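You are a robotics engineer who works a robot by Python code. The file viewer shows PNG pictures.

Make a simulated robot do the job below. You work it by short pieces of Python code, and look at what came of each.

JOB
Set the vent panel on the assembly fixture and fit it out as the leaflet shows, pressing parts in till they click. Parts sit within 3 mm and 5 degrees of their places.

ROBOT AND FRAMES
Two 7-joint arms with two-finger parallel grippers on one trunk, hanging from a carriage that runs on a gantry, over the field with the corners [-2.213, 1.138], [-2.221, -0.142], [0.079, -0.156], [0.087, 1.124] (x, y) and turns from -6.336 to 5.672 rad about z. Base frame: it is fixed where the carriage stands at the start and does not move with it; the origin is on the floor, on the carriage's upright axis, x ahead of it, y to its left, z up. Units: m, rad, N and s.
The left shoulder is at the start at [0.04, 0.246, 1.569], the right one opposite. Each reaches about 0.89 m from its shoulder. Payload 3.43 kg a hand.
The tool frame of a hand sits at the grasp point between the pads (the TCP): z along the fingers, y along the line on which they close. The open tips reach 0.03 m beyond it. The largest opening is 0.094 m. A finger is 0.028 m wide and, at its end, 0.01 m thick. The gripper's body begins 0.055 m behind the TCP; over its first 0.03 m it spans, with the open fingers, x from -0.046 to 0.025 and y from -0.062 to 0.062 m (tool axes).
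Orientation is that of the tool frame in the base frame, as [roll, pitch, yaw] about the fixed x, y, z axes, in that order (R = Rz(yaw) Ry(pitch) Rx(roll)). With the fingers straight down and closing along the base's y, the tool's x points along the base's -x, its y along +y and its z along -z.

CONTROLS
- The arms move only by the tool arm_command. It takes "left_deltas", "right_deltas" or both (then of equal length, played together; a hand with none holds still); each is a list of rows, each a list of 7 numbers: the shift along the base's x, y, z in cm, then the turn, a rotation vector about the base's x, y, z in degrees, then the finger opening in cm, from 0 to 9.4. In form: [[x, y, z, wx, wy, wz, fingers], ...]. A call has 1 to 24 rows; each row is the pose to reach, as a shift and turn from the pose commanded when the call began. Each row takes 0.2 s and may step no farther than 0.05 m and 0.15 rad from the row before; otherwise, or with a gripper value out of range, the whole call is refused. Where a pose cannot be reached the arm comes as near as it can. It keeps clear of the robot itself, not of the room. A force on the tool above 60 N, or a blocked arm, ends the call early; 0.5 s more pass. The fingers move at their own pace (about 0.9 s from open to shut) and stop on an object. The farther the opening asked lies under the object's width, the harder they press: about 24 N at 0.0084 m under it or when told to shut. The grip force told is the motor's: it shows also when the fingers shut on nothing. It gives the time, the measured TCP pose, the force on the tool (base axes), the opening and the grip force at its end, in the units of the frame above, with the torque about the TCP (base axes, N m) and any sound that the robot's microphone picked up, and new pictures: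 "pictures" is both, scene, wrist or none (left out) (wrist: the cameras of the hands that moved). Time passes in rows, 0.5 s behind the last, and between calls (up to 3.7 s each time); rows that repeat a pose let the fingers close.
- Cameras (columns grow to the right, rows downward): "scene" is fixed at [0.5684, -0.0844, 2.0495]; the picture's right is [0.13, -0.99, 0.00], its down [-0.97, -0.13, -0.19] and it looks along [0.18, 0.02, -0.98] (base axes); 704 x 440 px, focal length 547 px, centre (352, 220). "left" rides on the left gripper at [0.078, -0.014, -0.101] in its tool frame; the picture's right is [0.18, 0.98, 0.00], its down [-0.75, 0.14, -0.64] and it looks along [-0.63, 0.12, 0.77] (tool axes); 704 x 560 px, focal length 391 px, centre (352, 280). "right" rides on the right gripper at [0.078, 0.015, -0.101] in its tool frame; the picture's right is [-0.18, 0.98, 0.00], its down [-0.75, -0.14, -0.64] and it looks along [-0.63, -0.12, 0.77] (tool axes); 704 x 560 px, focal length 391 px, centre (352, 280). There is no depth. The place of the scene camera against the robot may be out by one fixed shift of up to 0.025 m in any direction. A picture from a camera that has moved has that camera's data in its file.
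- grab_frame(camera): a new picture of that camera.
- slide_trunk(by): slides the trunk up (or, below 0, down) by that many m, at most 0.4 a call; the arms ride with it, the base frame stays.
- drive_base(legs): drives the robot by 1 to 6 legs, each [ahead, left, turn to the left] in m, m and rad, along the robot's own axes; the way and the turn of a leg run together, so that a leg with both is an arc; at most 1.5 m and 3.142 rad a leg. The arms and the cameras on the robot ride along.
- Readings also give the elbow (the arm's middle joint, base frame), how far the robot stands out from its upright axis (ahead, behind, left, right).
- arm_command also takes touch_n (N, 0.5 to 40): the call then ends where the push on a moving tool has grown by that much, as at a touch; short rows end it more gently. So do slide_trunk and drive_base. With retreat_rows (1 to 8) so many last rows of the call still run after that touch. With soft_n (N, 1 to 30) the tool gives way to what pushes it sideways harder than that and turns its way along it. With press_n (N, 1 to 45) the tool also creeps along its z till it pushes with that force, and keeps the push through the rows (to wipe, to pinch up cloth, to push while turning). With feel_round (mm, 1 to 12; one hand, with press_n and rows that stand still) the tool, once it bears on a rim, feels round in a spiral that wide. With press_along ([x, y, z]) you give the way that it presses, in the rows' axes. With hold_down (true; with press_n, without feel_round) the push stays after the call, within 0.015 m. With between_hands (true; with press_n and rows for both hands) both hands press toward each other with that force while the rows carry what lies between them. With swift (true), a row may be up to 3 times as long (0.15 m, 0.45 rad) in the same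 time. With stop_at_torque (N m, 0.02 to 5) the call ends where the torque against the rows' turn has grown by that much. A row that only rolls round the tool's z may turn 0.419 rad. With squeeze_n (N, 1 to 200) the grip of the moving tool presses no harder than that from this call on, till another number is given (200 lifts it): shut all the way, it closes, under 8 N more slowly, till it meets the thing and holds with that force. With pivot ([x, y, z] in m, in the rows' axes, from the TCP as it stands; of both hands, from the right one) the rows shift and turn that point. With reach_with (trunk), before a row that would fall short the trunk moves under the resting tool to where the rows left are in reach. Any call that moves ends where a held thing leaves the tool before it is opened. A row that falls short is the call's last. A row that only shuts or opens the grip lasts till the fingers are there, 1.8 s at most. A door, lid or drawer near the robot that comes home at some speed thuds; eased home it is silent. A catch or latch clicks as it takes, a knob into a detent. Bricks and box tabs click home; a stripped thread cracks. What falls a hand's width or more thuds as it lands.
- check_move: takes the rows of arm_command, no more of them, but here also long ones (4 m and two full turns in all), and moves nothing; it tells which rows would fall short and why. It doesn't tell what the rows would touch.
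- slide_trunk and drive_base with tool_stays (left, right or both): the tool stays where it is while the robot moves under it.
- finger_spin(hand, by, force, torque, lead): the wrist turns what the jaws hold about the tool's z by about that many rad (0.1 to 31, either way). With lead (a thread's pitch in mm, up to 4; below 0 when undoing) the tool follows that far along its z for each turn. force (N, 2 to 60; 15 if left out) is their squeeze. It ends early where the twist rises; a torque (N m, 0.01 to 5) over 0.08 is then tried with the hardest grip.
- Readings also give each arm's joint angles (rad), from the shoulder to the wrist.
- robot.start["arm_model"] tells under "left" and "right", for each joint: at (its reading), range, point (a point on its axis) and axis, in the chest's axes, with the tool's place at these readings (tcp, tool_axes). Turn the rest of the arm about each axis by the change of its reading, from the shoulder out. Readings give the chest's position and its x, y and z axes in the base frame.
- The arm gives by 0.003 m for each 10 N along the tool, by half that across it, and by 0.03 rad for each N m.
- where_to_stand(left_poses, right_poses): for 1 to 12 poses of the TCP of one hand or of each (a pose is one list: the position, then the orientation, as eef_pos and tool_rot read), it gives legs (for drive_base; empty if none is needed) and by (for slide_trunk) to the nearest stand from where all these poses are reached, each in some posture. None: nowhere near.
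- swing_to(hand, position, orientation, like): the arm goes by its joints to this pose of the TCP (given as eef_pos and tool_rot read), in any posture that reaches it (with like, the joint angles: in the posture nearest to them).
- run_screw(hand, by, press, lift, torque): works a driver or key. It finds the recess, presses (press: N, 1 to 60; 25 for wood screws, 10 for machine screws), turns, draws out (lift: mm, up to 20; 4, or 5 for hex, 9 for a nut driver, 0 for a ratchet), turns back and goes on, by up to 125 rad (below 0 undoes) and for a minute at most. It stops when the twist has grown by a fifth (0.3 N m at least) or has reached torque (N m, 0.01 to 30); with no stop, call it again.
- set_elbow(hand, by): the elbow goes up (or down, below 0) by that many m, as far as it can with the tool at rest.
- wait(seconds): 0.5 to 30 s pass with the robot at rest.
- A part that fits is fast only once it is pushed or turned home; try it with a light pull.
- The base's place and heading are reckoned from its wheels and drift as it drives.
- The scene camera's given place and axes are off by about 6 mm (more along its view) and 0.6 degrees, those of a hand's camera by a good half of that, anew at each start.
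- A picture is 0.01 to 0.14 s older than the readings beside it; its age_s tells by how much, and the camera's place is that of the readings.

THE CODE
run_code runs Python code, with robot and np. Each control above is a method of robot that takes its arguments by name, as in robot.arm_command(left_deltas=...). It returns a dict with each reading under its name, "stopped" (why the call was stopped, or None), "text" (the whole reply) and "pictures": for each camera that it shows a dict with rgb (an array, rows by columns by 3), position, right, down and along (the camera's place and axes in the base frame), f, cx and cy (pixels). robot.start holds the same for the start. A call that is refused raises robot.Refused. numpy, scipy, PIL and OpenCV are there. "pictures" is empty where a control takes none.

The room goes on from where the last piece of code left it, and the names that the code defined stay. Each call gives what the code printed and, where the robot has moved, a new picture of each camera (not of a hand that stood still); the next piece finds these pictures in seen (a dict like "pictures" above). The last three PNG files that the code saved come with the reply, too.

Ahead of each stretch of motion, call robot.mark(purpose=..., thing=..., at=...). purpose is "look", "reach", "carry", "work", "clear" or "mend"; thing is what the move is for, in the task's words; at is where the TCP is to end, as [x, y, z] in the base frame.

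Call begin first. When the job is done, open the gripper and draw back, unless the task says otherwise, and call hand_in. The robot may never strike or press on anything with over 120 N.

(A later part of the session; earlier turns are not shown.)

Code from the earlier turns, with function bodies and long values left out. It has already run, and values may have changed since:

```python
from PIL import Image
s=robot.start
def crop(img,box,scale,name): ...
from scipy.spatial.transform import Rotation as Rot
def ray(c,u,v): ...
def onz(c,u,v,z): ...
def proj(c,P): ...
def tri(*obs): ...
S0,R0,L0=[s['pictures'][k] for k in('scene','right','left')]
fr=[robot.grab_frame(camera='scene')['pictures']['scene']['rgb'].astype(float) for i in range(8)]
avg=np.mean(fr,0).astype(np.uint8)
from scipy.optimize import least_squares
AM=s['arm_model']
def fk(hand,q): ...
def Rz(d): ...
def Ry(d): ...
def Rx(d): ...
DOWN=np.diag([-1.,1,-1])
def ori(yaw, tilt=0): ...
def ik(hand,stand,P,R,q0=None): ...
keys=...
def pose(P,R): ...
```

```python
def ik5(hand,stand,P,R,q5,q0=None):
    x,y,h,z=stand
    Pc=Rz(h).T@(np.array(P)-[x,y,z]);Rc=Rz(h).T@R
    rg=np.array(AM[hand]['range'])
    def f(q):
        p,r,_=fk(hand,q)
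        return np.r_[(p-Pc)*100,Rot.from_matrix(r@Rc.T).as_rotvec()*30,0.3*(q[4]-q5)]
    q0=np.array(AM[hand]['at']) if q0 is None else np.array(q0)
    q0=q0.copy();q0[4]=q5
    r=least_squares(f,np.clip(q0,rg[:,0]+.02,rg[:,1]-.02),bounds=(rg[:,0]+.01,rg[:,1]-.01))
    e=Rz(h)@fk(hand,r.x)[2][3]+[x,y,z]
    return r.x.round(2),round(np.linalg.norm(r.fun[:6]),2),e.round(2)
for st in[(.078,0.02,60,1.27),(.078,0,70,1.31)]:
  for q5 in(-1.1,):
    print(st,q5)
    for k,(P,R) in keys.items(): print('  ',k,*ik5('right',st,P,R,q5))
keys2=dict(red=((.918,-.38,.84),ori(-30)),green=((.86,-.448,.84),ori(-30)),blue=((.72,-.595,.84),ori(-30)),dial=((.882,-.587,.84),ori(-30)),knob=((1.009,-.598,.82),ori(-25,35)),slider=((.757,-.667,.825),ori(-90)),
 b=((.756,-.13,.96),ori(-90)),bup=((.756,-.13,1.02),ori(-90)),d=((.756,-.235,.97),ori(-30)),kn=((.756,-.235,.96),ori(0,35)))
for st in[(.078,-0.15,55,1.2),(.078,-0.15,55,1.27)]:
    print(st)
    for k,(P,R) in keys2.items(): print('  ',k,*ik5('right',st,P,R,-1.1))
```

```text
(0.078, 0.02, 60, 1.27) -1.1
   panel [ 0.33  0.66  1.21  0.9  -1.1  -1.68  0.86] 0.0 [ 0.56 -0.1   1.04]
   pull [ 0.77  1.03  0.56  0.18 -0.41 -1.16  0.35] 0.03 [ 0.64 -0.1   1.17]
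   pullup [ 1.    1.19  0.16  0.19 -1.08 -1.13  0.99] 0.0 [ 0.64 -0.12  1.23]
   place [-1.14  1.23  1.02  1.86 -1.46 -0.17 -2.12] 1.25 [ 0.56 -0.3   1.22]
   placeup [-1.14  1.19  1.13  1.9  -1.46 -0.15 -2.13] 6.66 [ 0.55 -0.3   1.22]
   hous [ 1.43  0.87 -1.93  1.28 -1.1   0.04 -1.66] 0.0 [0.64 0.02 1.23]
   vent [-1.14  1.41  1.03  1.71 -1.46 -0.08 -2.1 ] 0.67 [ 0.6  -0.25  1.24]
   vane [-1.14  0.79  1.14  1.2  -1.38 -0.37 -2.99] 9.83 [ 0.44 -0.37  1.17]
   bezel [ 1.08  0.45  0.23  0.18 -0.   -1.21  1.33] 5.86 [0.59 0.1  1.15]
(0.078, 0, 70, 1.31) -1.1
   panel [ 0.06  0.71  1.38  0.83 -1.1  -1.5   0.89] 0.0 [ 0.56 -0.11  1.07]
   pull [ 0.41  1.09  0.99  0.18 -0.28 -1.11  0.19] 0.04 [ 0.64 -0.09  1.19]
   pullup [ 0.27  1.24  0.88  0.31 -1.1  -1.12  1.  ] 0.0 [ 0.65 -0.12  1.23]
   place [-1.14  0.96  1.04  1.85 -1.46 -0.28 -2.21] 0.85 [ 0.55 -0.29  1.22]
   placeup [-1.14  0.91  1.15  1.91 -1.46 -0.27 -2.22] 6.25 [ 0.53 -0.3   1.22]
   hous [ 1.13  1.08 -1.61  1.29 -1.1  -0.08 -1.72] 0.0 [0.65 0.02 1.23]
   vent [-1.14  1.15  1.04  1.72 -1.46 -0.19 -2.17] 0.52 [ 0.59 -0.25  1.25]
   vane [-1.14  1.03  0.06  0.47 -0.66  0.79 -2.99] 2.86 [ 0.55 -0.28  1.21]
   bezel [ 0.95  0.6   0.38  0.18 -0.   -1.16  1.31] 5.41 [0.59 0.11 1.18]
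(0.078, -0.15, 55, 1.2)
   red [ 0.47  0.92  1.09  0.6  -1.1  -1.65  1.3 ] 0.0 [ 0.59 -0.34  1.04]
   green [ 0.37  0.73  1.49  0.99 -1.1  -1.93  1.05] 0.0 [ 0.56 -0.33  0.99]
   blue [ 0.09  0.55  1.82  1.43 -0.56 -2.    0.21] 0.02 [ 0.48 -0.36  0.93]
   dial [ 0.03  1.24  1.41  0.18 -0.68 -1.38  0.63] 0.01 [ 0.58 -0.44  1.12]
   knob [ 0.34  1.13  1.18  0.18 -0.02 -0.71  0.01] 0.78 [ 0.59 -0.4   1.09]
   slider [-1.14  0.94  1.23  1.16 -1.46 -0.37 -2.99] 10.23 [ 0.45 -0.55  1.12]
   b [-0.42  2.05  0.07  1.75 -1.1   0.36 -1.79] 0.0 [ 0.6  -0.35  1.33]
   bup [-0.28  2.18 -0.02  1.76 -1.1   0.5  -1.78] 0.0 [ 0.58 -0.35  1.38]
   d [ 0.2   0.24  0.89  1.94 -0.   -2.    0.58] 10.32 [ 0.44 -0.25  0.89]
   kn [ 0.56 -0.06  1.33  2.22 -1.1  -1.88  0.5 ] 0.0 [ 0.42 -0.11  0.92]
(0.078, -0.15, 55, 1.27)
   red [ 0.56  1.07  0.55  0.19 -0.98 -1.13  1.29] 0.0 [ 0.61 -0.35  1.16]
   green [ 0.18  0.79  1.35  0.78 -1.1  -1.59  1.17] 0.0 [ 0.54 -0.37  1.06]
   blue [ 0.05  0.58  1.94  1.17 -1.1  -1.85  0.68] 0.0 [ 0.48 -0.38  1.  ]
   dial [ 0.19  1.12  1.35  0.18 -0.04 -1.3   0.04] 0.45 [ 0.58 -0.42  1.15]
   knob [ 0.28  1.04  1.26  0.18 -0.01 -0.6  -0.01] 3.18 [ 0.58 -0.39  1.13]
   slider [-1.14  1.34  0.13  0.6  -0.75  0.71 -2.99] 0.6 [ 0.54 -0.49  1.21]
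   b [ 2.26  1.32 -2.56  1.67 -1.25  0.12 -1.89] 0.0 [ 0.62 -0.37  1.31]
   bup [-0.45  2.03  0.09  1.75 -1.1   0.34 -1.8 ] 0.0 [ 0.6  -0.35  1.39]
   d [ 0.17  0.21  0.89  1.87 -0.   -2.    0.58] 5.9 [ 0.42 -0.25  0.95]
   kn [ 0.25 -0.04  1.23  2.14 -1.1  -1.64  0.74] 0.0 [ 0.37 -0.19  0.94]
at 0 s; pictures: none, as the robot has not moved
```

```python
ST=dict(s); PICS=[]
def upd(r,tag=None,show=True):
    for k,v in r.items():
        if k!='pictures': ST[k]=v
    if r.get('pictures') and 'right' in r['pictures']:
        keep(r['pictures']['right'],tag)
    if show:
        P,R=cur()
        z=R[:,2]; yaw=np.degrees(np.arctan2(-R[0,1],R[1,1]))
        print('t',ST['time_s'],'P',P,'zaxis',z.round(3),'yaw %.1f'%yaw,'F',ST['right_force'],'T',ST['right_wrist_torque'],'w',ST['right_grip_width'],'g',ST['right_gripper_force'],'stop:',r.get('stopped'))
        known=('time_s','left_','right_eef','right_tool','right_force:','right_wrist','right_grip','right_joint','right_elbow','trunk travel','robot x','stands out','chest ')
        for ln in r['text'].split('\n'):
            if ln.strip() and not ln.startswith(known): print('   |',ln)
    return r
def cur(): return np.array(ST['right_eef_pos'],float),Rot.from_euler('xyz',ST['right_tool_rot']).as_matrix()
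def keep(p,tag=None):
    p=dict(p);p['P'],p['R']=cur();p['tag']=tag;p['w']=ST['right_grip_width'];PICS.append(p);return p
def snap(tag=None,n=4,cam='right'):
    ps=[robot.grab_frame(camera=cam)['pictures'][cam] for i in range(n)]
    p=dict(ps[-1]);p['rgb']=np.mean([q['rgb'].astype(float) for q in ps],0).round().astype(np.uint8)
    if cam=='right':
        p=keep(p,tag);print('pic',len(PICS)-1,tag)
    return p
def body(): print('q',ST['right_joint angles'],'elbow',ST['right_elbow'],'base',ST['robot x, y, heading'],'chest',ST['chest position'])
def mkrows(wps,g,step=0.035,astep=0.11,g0=None,smooth=0.12,hold=0):
    # wps: list of (P,R); corners rounded, eased at both ends
    P0,R0=cur()
    pts=[np.zeros(6)]
    for P,R in wps:
        pts.append(np.r_[np.array(P)-P0,np.zeros(3) if R is None else Rot.from_matrix(R@R0.T).as_rotvec()])
    pts=np.array(pts)
    d=np.diff(pts,axis=0)
    L=np.maximum(np.linalg.norm(d[:,:3],axis=1)/step,np.linalg.norm(d[:,3:],axis=1)/astep)+1e-6
    cs=np.r_[0,np.cumsum(L)]
    n=int(np.ceil(cs[-1]*1.25))+ (1 if cs[-1]>1 else 0); n=max(n,1)
    n=min(n,24-hold) if cs[-1]*1.25*max(step/0.049,astep/0.147)<=24-hold else n
    t=np.arange(1,n+1)/n; a=0.2
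    u=np.where(t<a,t*t/(2*a),np.where(t>1-a,1-a-(1-t)**2/(2*a),t-a/2))/(1-a)
    def at(x): return np.stack([np.interp(x,cs,pts[:,i]) for i in range(6)],-1)
    X=[]
    for x in u*cs[-1]:
        w=min(smooth*8,x,cs[-1]-x); w=max(w,0)
        X.append(at(x+np.linspace(-w,w,9)).mean(0))
    rows=[[float(v) for v in np.r_[x[:3]*100,np.degrees(x[3:]),g]] for x in X]
    if g0 is not None:
        for rw in rows[:g0[1]]: rw[6]=float(g0[0])
    return rows+[rows[-1]]*hold
def go(wps,g,step=0.035,astep=0.11,g0=None,hold=0,smooth=0.12,check=True,**kw):
    rows=mkrows(wps,g,step,astep,g0,smooth,hold)
    assert len(rows)<=24,len(rows)
    return upd(robot.arm_command(right_deltas=rows,**kw))
def chk(wps,g=9.4,**k):
    rows=mkrows(wps,g,**k); print(len(rows),'rows:',robot.check_move(right_deltas=rows[-24:])['text'])
def drive_to(x,y,hdeg,**kw):
    bx,by,bh=ST['robot x, y, heading']; th=np.radians(hdeg)-bh
    d=Rz(np.degrees(bh))[:2,:2].T@np.array([x-bx,y-by])
    if abs(th)>1e-3:
        V=np.array([[np.sin(th),-(1-np.cos(th))],[1-np.cos(th),np.sin(th)]])/th; d=np.linalg.solve(V,d)
    return upd(robot.drive_base(legs=[[float(d[0]),float(d[1]),float(th)]],**kw))
robot.mark(purpose='look',thing='leaflet',at=[0.94,0.28,1.16])
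drive_to(0.077,0.02,66); body()
chk([((0.94,0.28,1.16),ori(22,27))])
```

```text
t 3.4 P [0.6132 0.3411 1.0893] zaxis [ 0.001 -0.    -1.   ] yaw 66.2 F [0.3, 0.5, 0.6] T [-0.03, 0.02, 0.0] w 0.0941 g 0.0 stop: None
q [0.276, 0.066, 0.236, 1.447, -0.007, -1.731, -0.237] elbow [0.3925, 0.0551, 1.2511] base [0.0759, 0.0169, 1.154] chest [0.0729, 0.0177, 1.57]
14 rows: every row is in reach
at 3 s; pictures: scene, right, left
```

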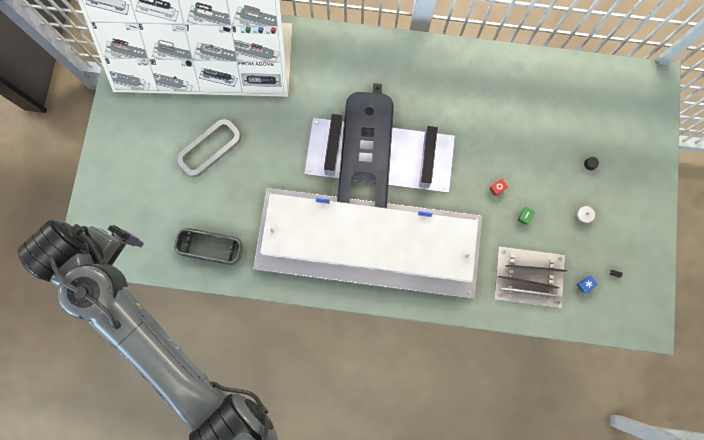

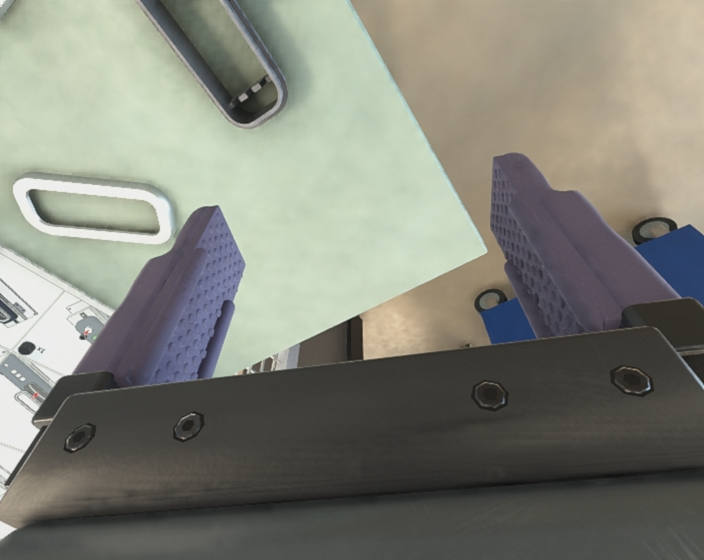

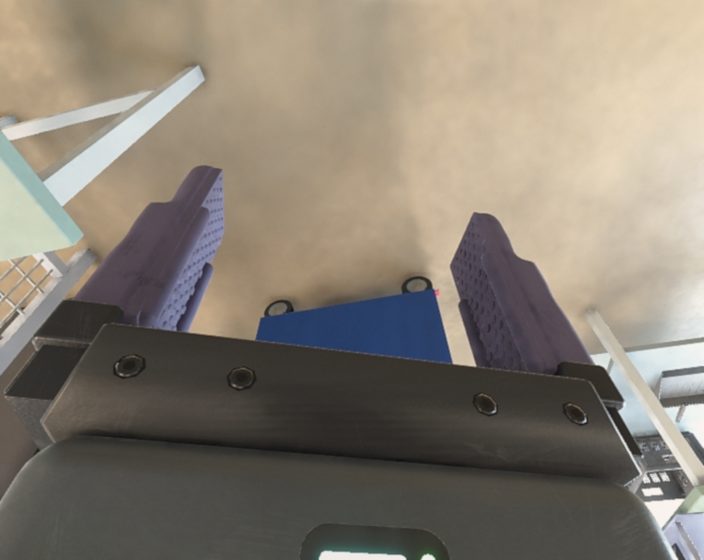

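```python
p=snap('afterdrive')
CP=p['R'].T@(p['position']-p['P']); CR=p['R'].T@np.stack([p['right'],p['down'],p['along']],1)
print(CP,CR)
def camat(P,R):
    A=R@CR; return dict(position=np.array(P)+R@CP,right=A[:,0],down=A[:,1],along=A[:,2],f=390.9,cx=352,cy=280)
up=np.array([.73,.075,.68])*0.31
lf=np.array([[1.035,.555,.82],[1.078,.136,.82]]);lf=np.r_[lf,lf+up]
for P,R in[((0.94,0.28,1.16),ori(22,27)),((0.97,0.30,1.17),ori(22,35)),((1.0,0.31,1.2),ori(22,38)),((1.02,0.32,1.2),ori(20,35))]:
    print(P,proj(camat(P,R),lf).round(0).tolist(),camat(P,R)['position']); chk([(P,R)])
```

```text
pic 0 afterdrive
[ 0.0779  0.0142 -0.1006] [[-0.1832 -0.7538 -0.6311]
 [ 0.983  -0.1408 -0.1172]
 [-0.0005 -0.6418  0.7669]]
(0.94, 0.28, 1.16) [[560.0, 21.0], [132.0, -9.0], [506.0, 289.0], [181.0, 300.0]] [0.828  0.2501 1.2143]
14 rows: every row is in reach
(0.97, 0.3, 1.17) [[573.0, -94.0], [45.0, -141.0], [497.0, 230.0], [151.0, 247.0]] [0.852  0.2677 1.2077]
15 rows: every row is in reach
(1.0, 0.31, 1.2) [[590.0, -204.0], [-22.0, -282.0], [498.0, 181.0], [129.0, 197.0]] [0.8803 0.277  1.2313]
16 rows: every row is in reach
(1.02, 0.32, 1.2) [[600.0, -218.0], [-18.0, -270.0], [512.0, 186.0], [130.0, 205.0]] [0.901  0.2918 1.2377]
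17 rows: right hand would fall short: row 15, 16, 17 (row 15: the arm is stretched; short by 0.005 m and 0.017 rad; the last pose is in reach with the trunk moved by -0.05 m; with reach_with the robot looks for a place from which the rows are in reach)
at 3 s; pictures: scene
```

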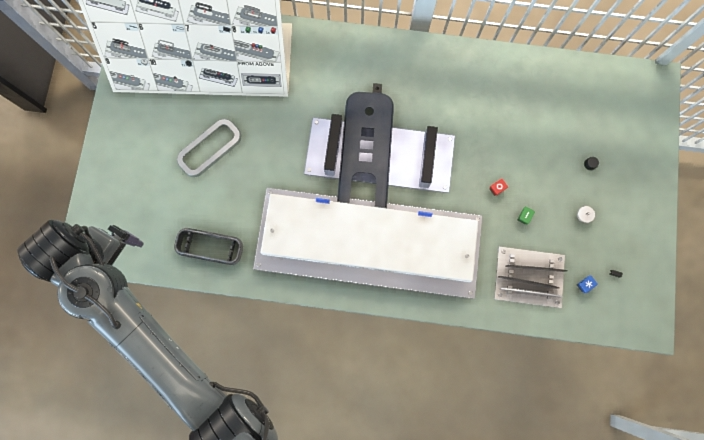

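```python
P,R=(0.96,0.29,1.15),ori(22,24)
print(proj(camat(P,R),lf).round(0).tolist()); chk([(P,R)])
P,R=(0.945,0.285,1.155),ori(22,25.5)
print(proj(camat(P,R),lf).round(0).tolist()); chk([(P,R)])
```

```text
[[565.0, 28.0], [124.0, -6.0], [512.0, 306.0], [170.0, 315.0]]
14 rows: every row is in reach
[[559.0, 29.0], [130.0, -1.0], [507.0, 299.0], [177.0, 309.0]]
14 rows: every row is in reach
at 3 s; pictures: scene
```

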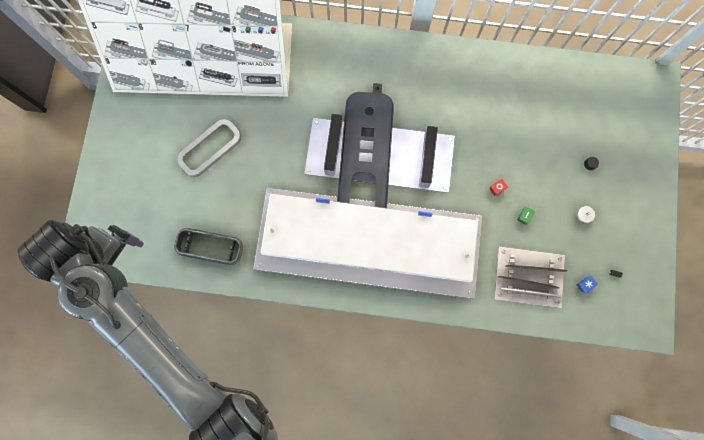

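```python
robot.mark(purpose='look',thing='leaflet',at=[0.96,0.29,1.15])
go([((0.96,0.29,1.15),ori(22,24))],9.4); body()
p=snap('leaflet',6)
im=np.ascontiguousarray(p['rgb'][::-1,::-1])
crop(im,(120,200,600,560),3,'a.png')
```

```text
t 6.6 P [0.9602 0.2882 1.1509] zaxis [ 0.377  0.158 -0.913] yaw 22.1 F [0.5, -0.1, -0.4] T [0.02, 0.02, 0.02] w 0.0941 g 0.1 stop: None
   | right joints allow a turn about the tool's z of: [3.491, -3.665]
q [0.848, 0.513, 0.449, 0.492, 0.133, -1.026, -0.03] elbow [0.5723, 0.0993, 1.401] base [0.0759, 0.0169, 1.154] chest [0.0728, 0.0177, 1.57]
pic 1 leaflet
at 7 s; pictures: scene, right, a.png
```

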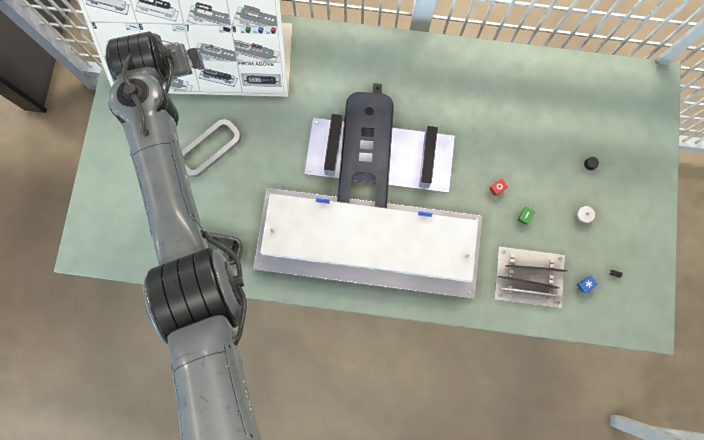

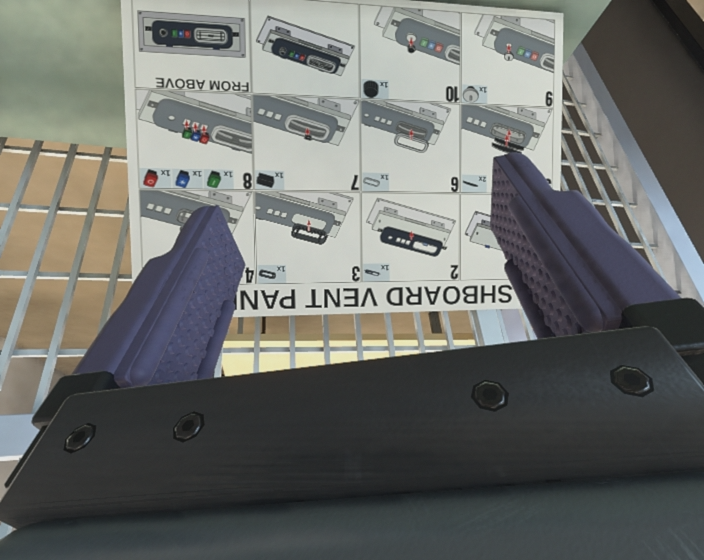

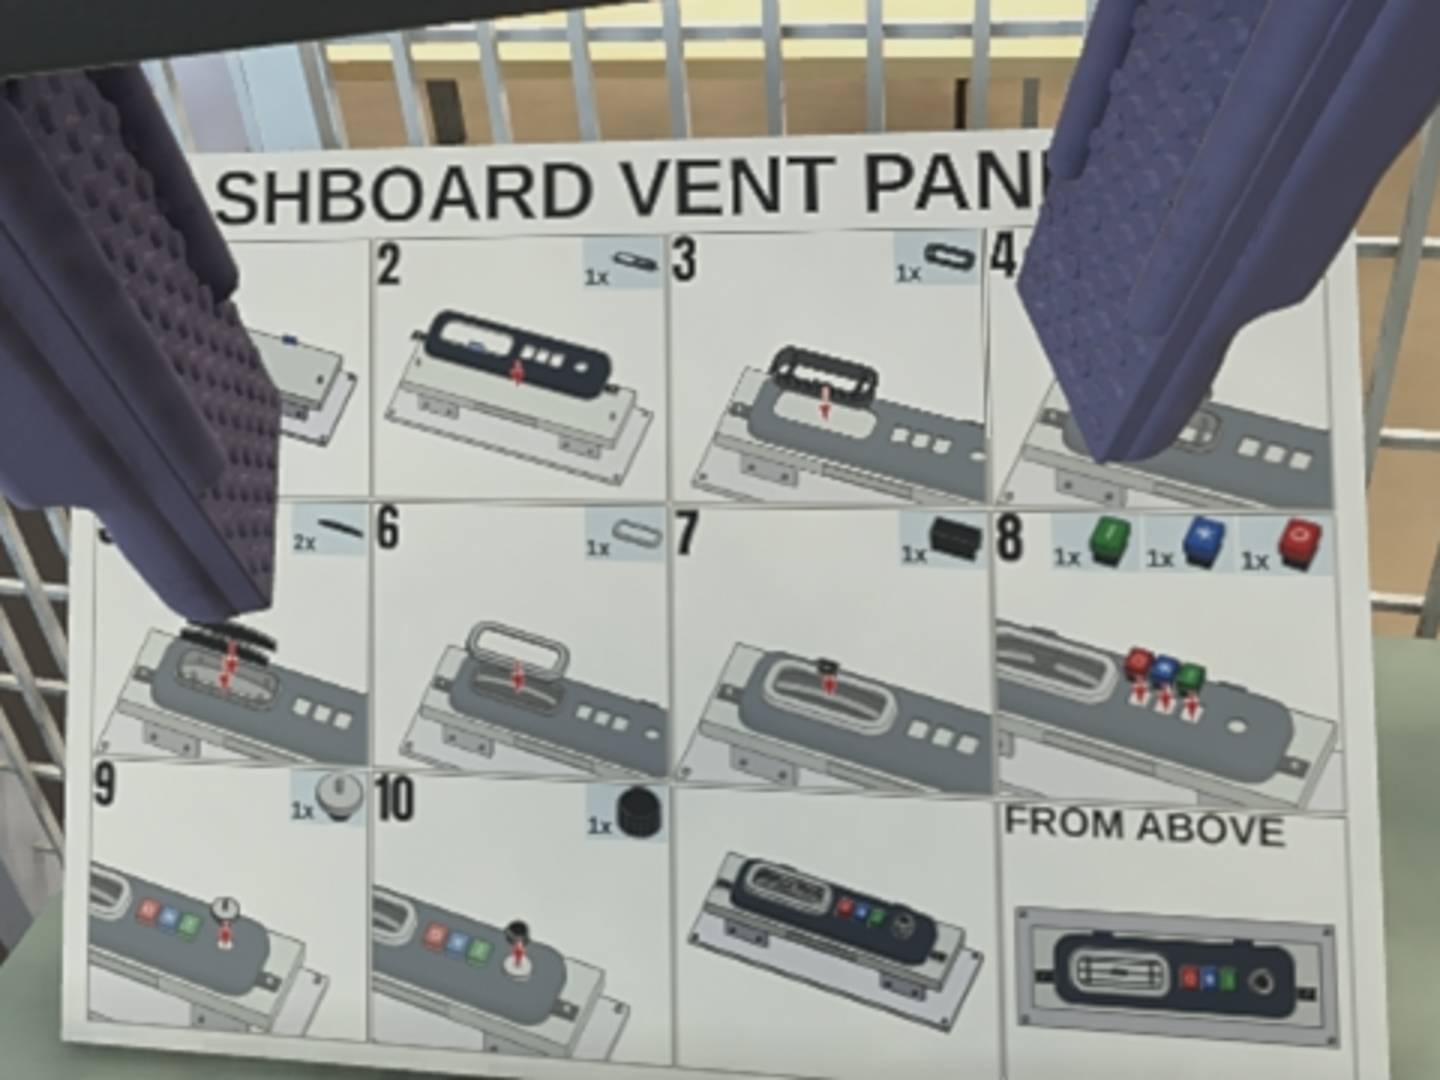

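```python
crop(im,(340,460,580,560),6,'a.png')
crop(im,(340,360,580,470),6,'b.png')
crop(im,(140,360,350,555),6,'c.png')
```

```text
at 7 s; pictures: a.png, b.png, c.png
```

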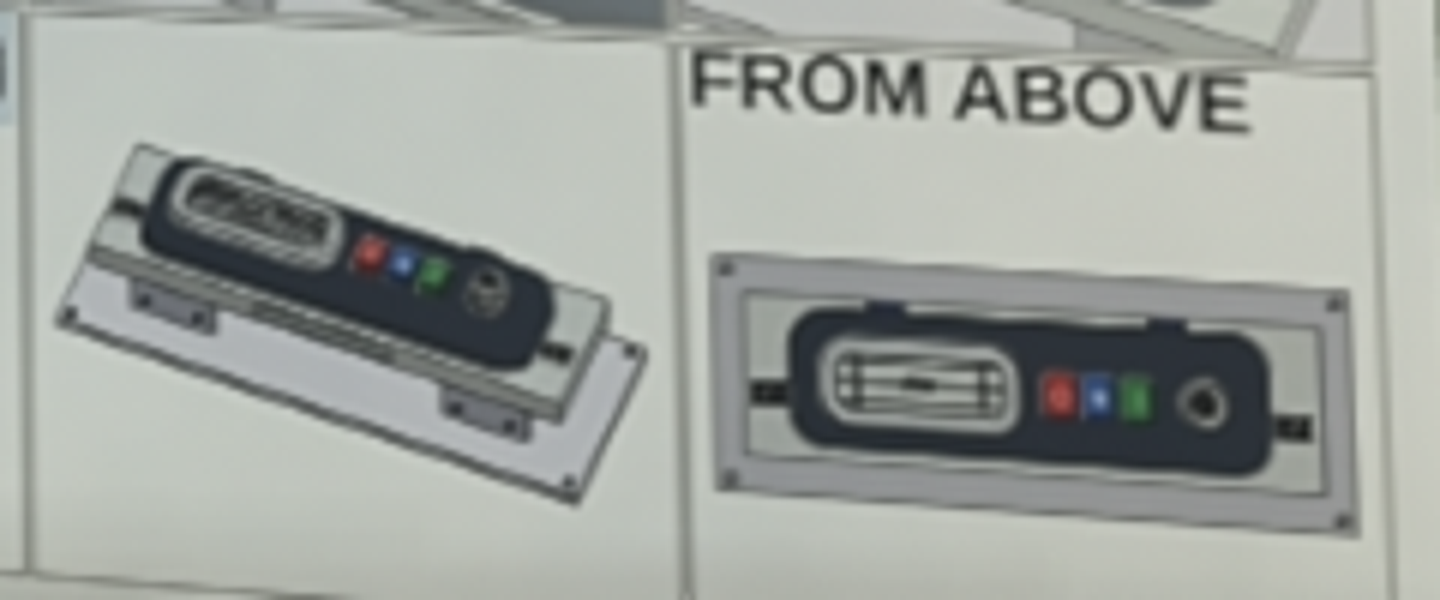

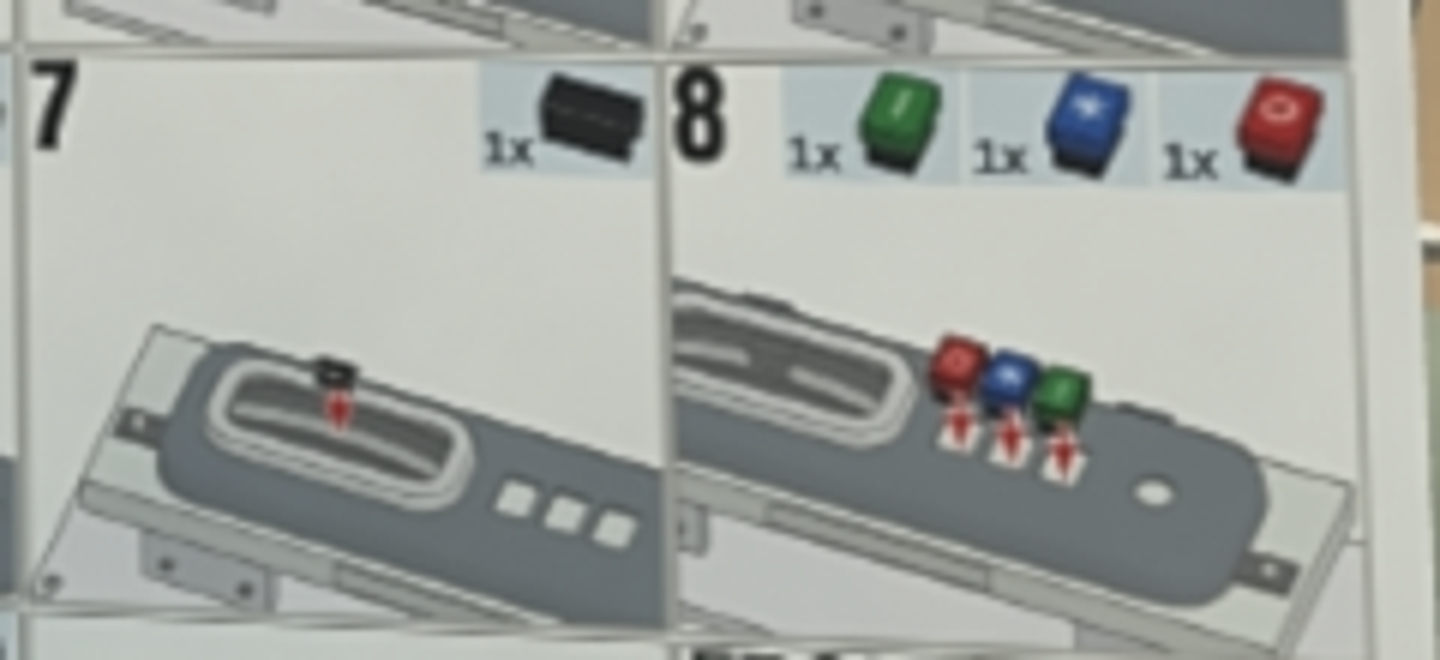

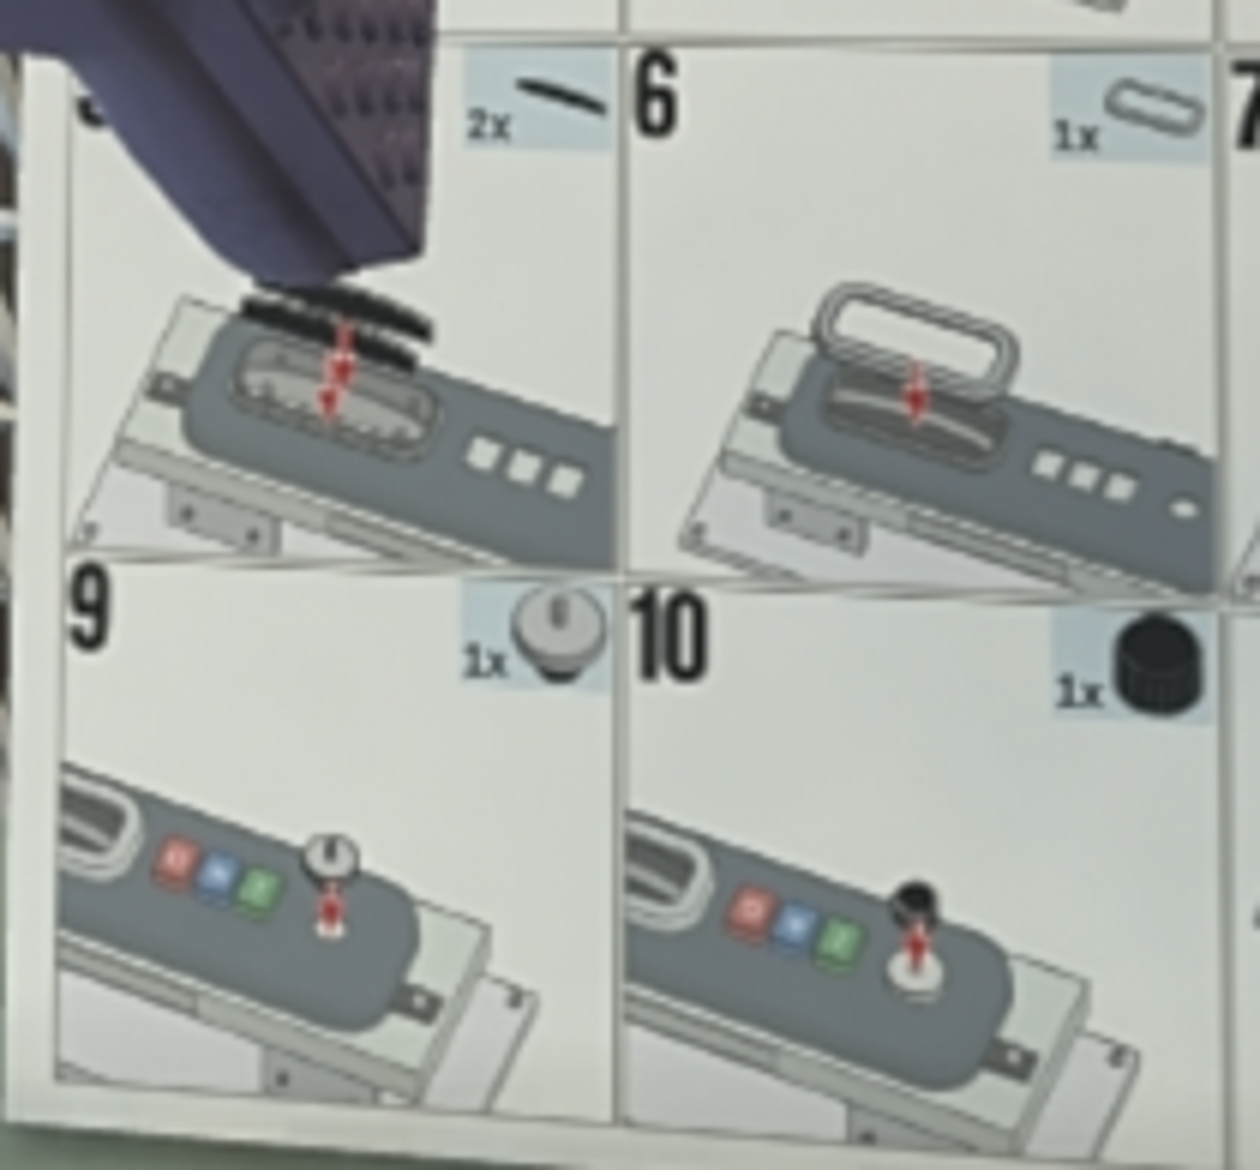

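```python
P,R=(0.76,-0.09,1.19),ori(0,-7)
print(proj(camat(P,R),[[.74,-.306,.89],[.74,.108,.89],[1.13,-.074,.81],[.9,-.07,.83]]).round(0).tolist())
t=robot.check_move(right_deltas=mkrows([(P,R)],9.4))['text'];print(t)
if 'every row' in t:
    robot.mark(purpose='reach',thing='vent panel',at=[0.885,-0.11,0.84])
    go([(P,R)],9.4); body()
    p=snap('overfixture',6)
    crop(p['rgb'],(0,0,704,400),2,'a.png')
```

```text
[[144.0, 128.0], [576.0, 40.0], [408.0, 336.0], [393.0, 212.0]]
right hand would fall short: row 11, 12, 13, 14, 15, 16, 17 (row 11: the arm would meet the robot's body; short by 0.01 m and 0.017 rad; another posture of the arm reaches the last pose; with reach_with the robot looks for a place from which the rows are in reach)
at 7 s; pictures: scene
```

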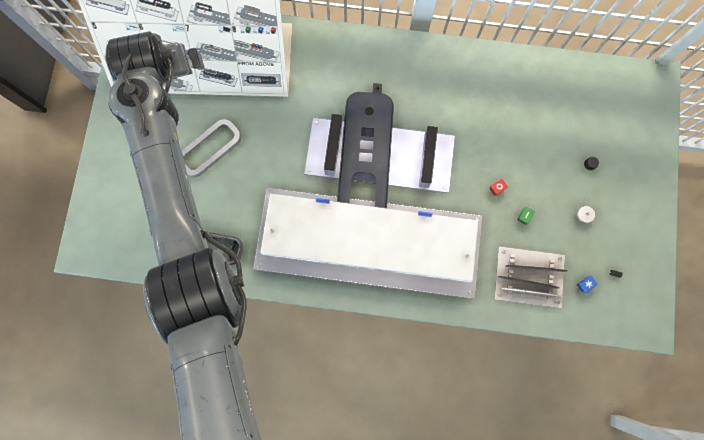

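```python
for P,R in[((0.76,-0.09,1.14),ori(0,0)),((0.76,-0.09,1.10),ori(0,0)),((0.78,-0.09,1.12),ori(0,-5)),((0.76,-0.05,1.14),ori(-20,0)),((0.80,0.05,1.14),ori(-50,0)),((0.74,-0.09,1.14),ori(0,5))]:
    print(P,proj(camat(P,R),[[.74,-.306,.89],[.74,.108,.89],[1.13,-.074,.81],[.9,-.07,.83]]).round(0).tolist(),ik('right',(.073,.018,66.1,1.57),P,R)[0]);chk([(P,R)])
```

```text
(0.76, -0.09, 1.14) [[98.0, 105.0], [615.0, -5.0], [405.0, 319.0], [391.0, 193.0]] [ 0.06  0.19  1.24  1.7   0.02 -1.9  -0.11]
17 rows: right hand would fall short: row 14, 15, 16, 17 (row 14: the arm would meet the robot's body; short by 0.029 m and 0.035 rad; another posture of the arm reaches the last pose; with reach_with the robot looks for a place from which the rows are in reach)
(0.76, -0.09, 1.1) [[72.0, 120.0], [647.0, -0.0], [408.0, 338.0], [394.0, 211.0]] [ 0.05  0.16  1.24  1.62  0.03 -1.79 -0.12]
17 rows: every row is in reach
(0.78, -0.09, 1.12) [[88.0, 111.0], [628.0, -3.0], [409.0, 347.0], [394.0, 211.0]] [ 0.09  0.27  1.23  1.52  0.01 -1.9  -0.09]
17 rows: right hand would fall short: row 14, 15, 16, 17 (row 14: the arm would meet the robot's body; short by 0.016 m and 0.017 rad; another posture of the arm reaches the last pose; with reach_with the robot looks for a place from which the rows are in reach)
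(0.76, -0.05, 1.14) [[122.0, 203.0], [544.0, -84.0], [462.0, 305.0], [399.0, 191.0]] [ 0.07  0.17  1.15  1.71  0.02 -1.9   0.33]
16 rows: every row is in reach
(0.8, 0.05, 1.14) [[174.0, 320.0], [318.0, -49.0], [512.0, 274.0], [376.0, 208.0]] [ 0.19  0.27  0.93  1.52  0.01 -1.85  1.06]
16 rows: every row is in reach
(0.74, -0.09, 1.14) [[96.0, 103.0], [616.0, -8.0], [403.0, 300.0], [390.0, 182.0]] [ 0.02  0.09  1.25  1.83  0.06 -1.83 -0.15]
17 rows: right hand would fall short: row 14, 15, 16, 17 (row 14: the arm would meet the robot's body; short by 0.006 m and 0.0 rad; another posture of the arm reaches the last pose; with reach_with the robot looks for a place from which the rows are in reach)
at 7 s; pictures: scene
```

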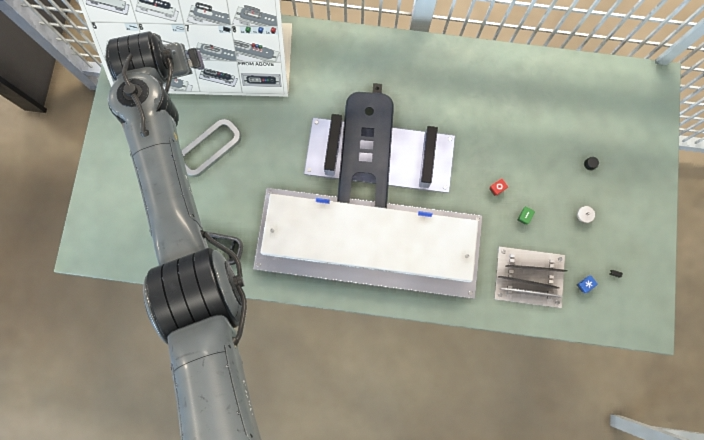

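```python
P,R=(0.745,-0.10,1.08),ori(6,0)
print(proj(camat(P,R),[[.74,-.306,.89],[.74,.108,.89],[1.13,-.074,.81],[.9,-.07,.83]]).round(0).tolist())
t=robot.check_move(right_deltas=mkrows([(P,R)],9.4))['text'];print(t)
if 'every row' in t:
    robot.mark(purpose='reach',thing='vent panel',at=[0.885,-0.11,0.84])
    go([(P,R)],9.4); body()
    p=snap('overfixture',6)
    crop(p['rgb'],(0,0,704,400),2,'a.png')
```

```text
[[66.0, 117.0], [663.0, 66.0], [390.0, 358.0], [392.0, 235.0]]
every row is in reach
t 10.6 P [ 0.7434 -0.0975  1.0804] zaxis [ 0.001 -0.    -1.   ] yaw 6.2 F [0.2, 0.1, 0.1] T [0.0, -0.04, -0.02] w 0.0941 g 0.0 stop: None
   | right joints allow a turn about the tool's z of: [4.189, -3.665]
q [0.017, 0.117, 1.239, 1.632, 0.129, -1.749, -0.321] elbow [0.3859, -0.0574, 1.2344] base [0.0759, 0.0169, 1.154] chest [0.0728, 0.0178, 1.57]
pic 2 overfixture
at 11 s; pictures: scene, right, a.png
```

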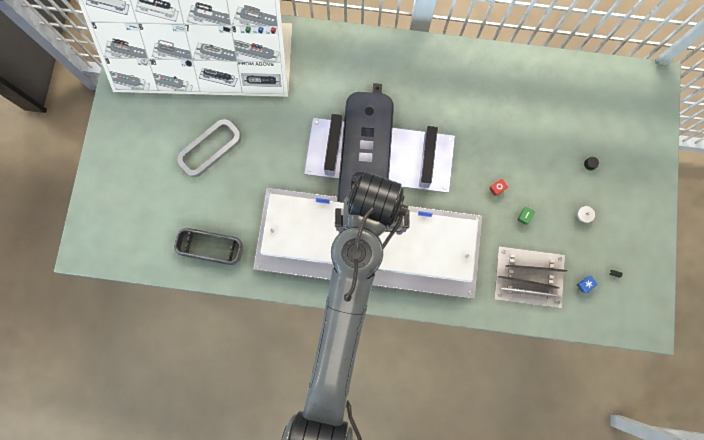

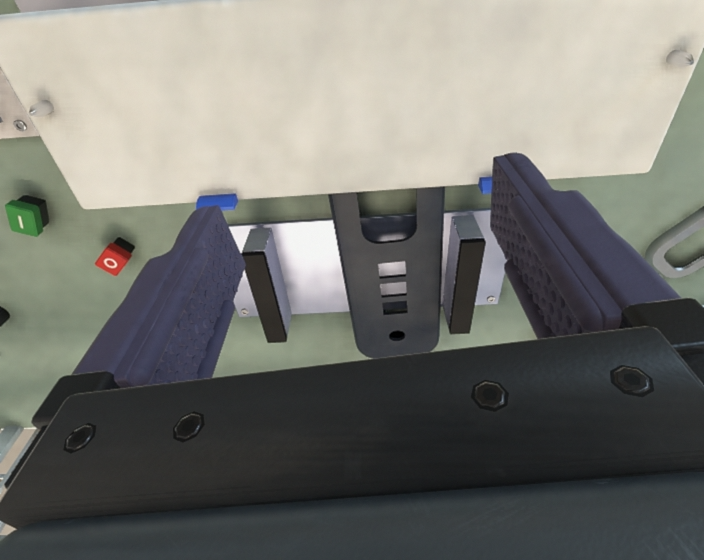

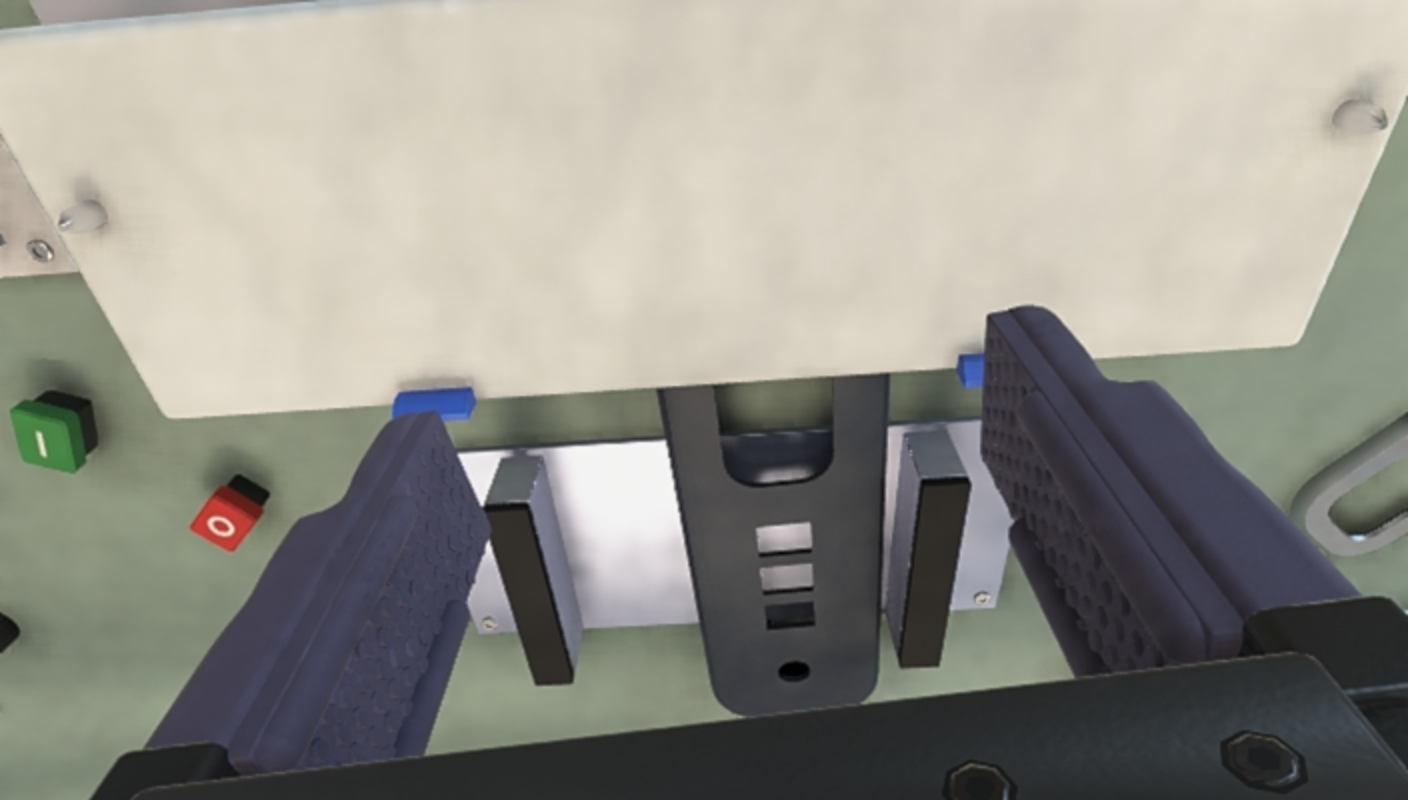

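```python
from PIL import ImageDraw
def tiles(items,name,half=20,scale=8,cols=4,gain=True):
    # items: (img,u,v,label): tiles centred on integer (u,v); ticks every 5 px
    T=2*half*scale; rows=(len(items)+cols-1)//cols
    out=Image.new('RGB',(T*min(cols,len(items)),T*rows))
    for i,(img,u,v,lab) in enumerate(items):
        u=int(round(u));v=int(round(v))
        a=np.array(Image.fromarray(img).crop((u-half,v-half,u+half,v+half))).astype(float)
        if gain:
            m=a.sum(2)>0
            if m.any():
                lo,hi=np.percentile(a[m],[0.2,99.8]);a=np.clip((a-lo)/(hi-lo+1e-6),0,1)**0.8*255
        t=Image.fromarray(a.astype(np.uint8)).resize((T,T),Image.BICUBIC);d=ImageDraw.Draw(t)
        d.rectangle([0,0,T-1,T-1],outline=(255,255,0))
        d.text((4,4),'%s (%d,%d)'%(lab,u,v),fill=(255,0,255))
        c=half*scale
        d.line([c-4,c,c+4,c],fill=(255,0,0));d.line([c,c-4,c,c+4],fill=(255,0,0))
        out.paste(t,((i%cols)*T,(i//cols)*T))
    out.save(name)
SA=dict(S0);SA['rgb']=avg
g=PICS[2]['rgb']
tiles([(g,40,108,'pinR'),(g,680,58,'pinL'),(g,85,205,'farR'),(g,648,170,'farL'),(g,244,312,'scrR'),(g,491,299,'scrL'),(g,397,335,'hole'),(g,392,269,'sq3'),(g,20,125,'rackscr'),(g,20,222,'green'),(g,110,263,'red'),(g,255,252,'rail')],'a.png')
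tiles([(avg,467,256,'pinR'),(avg,272,231,'pinL'),(avg,478,220,'farR'),(avg,270,194,'farL'),(avg,450,139,'scrR'),(avg,316,122,'scrL'),(avg,369,111,'hole'),(avg,366,157,'sq3'),(avg,503,251,'rackscr'),(avg,527,215,'green'),(avg,500,186,'red'),(avg,426,182,'rail')],'b.png',half=10,scale=16)
```

```text
at 11 s; pictures: a.png, b.png
```

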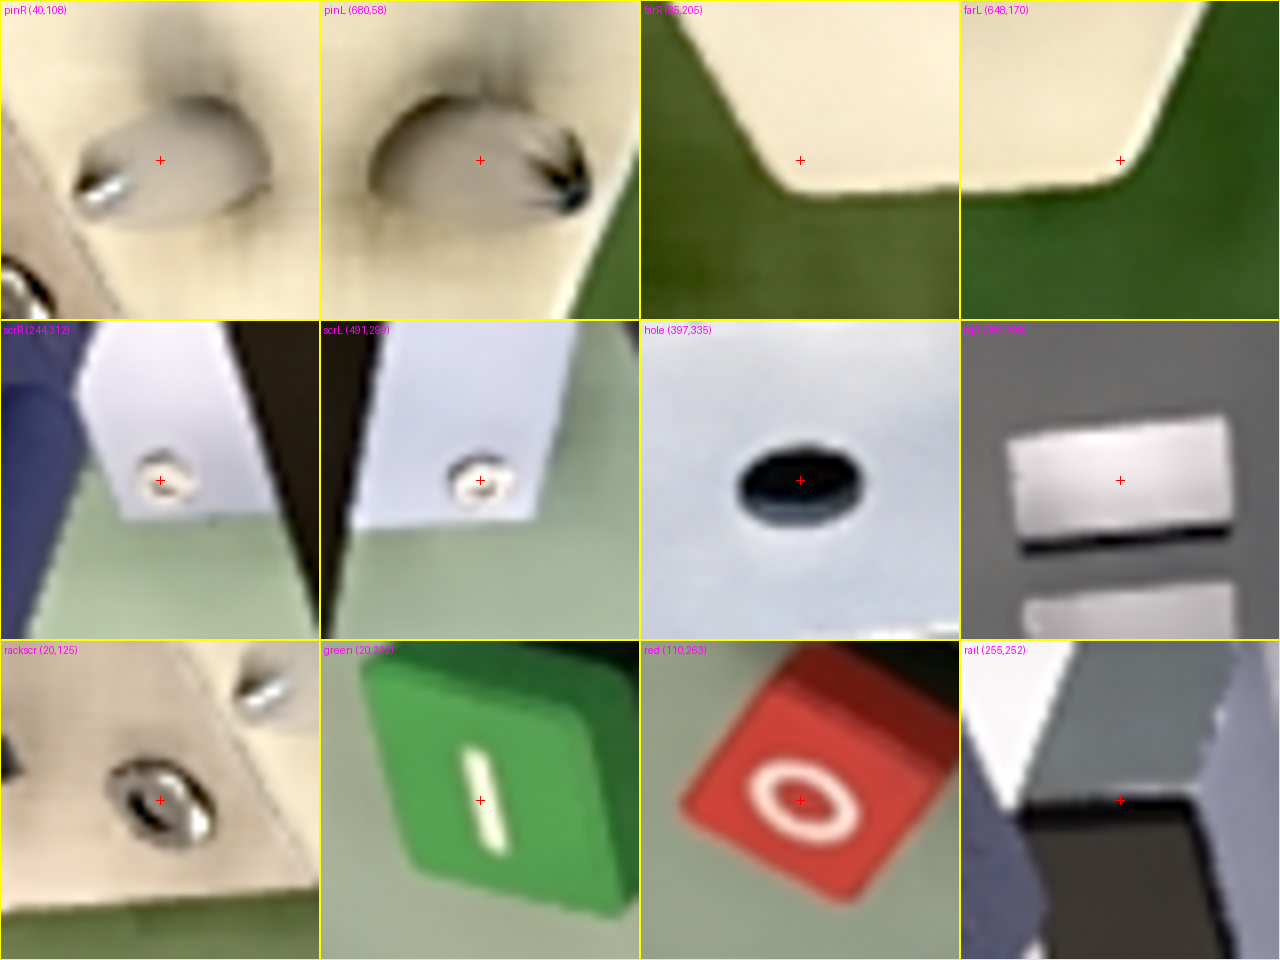

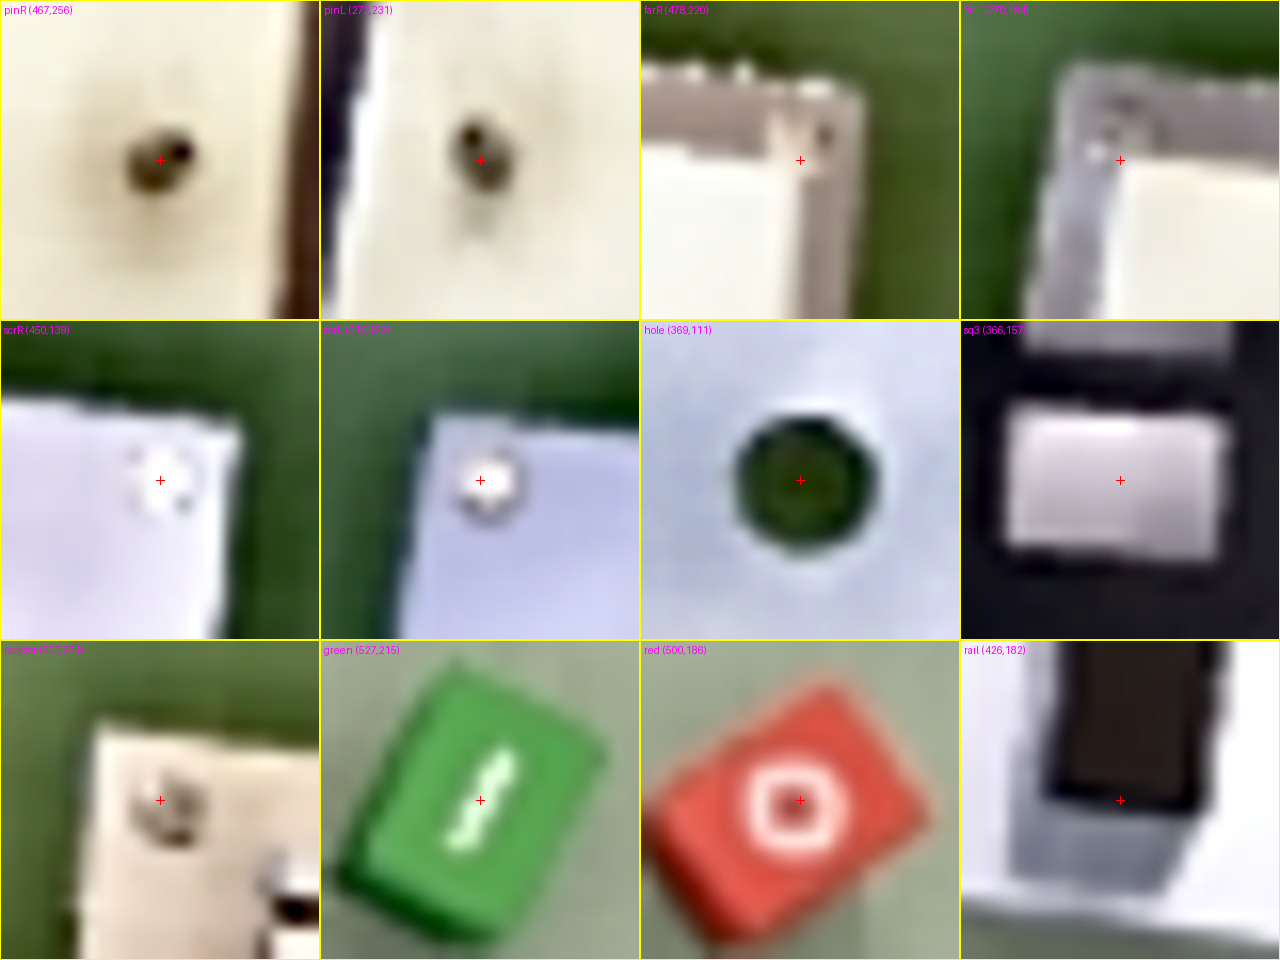

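```python
OBS={}
def ob(pic,**kw):
    for k,v in kw.items(): OBS.setdefault(k,{})[pic]=v
ob(2,pinRt=(31.3,112.3),pinLt=(691.3,62),pinRb=(45.8,107),pinLb=(675,57.5),farR=(83.3,209.8),farL=(648.7,172.4),scrR=(244.5,311.7),scrL=(491.2,299.1),plR=(239.2,316.9),plL=(497.9,303.7),hole0=(397.1,335.6),rackscr=(20.1,125.4),green=(20.7,222.2),red=(110.4,263.1),railR=(264,251.4),
 sq3a=(377.8,263.7),sq3b=(405.3,260.9),sq3c=(379.6,278.5),sq3d=(406,276))
ob('S',pinRt=(468,255.3),pinLt=(271.5,229.5),pinRb=(466.6,256.3),pinLb=(272.4,231.2),farR=(478,220.1),farL=(270,193.6),scrR=(450.2,139),scrL=(316.6,122.1),plR=(455,135.8),plL=(313.2,117.6),hole0=(369.4,111.1),rackscr=(503.5,251.6),green=(527.1,215),red=(499.6,186.5),railR=(421.2,182),
 sq3a=(372,162),sq3b=(359,161),sq3c=(372.7,153),sq3d=(359.3,152))
for k,o in OBS.items(): print(k,*tri((PICS[2],*o[2]),(S0,*o['S'])))
```

```text
pinRt [ 0.7337 -0.3074  0.9124] [0.0045, 0.0045]
pinLt [0.7353 0.1091 0.9149] [0.0037, 0.0037]
pinRb [ 0.7341 -0.3075  0.8974] [0.0039, 0.0039]
pinLb [0.7349 0.1091 0.8997] [0.003, 0.003]
farR [ 0.8164 -0.3271  0.8914] [0.004, 0.004]
farL [0.8176 0.1293 0.8918] [0.003, 0.003]
scrR [ 1.0258 -0.2628  0.8037] [0.0021, 0.0021]
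scrL [1.0265 0.0621 0.8054] [0.0016, 0.0016]
plR [ 1.0357 -0.2732  0.8029] [0.0017, 0.0017]
plL [1.0369 0.0723 0.8044] [0.002, 0.002]
hole0 [ 1.0622 -0.0615  0.8274] [0.0002, 0.0002]
rackscr [ 0.7681 -0.4068  0.8107] [0.0042, 0.0042]
green [ 0.8557 -0.4486  0.8317] [0.0037, 0.0037]
red [ 0.9154 -0.3826  0.8295] [0.0033, 0.0033]
railR [ 0.9008 -0.2012  0.844 ] [0.0018, 0.0018]
sq3a [ 0.9395 -0.0829  0.8262] [0.0001, 0.0001]
sq3b [ 0.9378 -0.0522  0.8266] [0.0007, 0.0007]
sq3c [ 0.961  -0.0817  0.827 ] [0.0003, 0.0003]
sq3d [ 0.9593 -0.0507  0.8275] [0.0001, 0.0001]
at 11 s; pictures: none, as the robot has not moved
```

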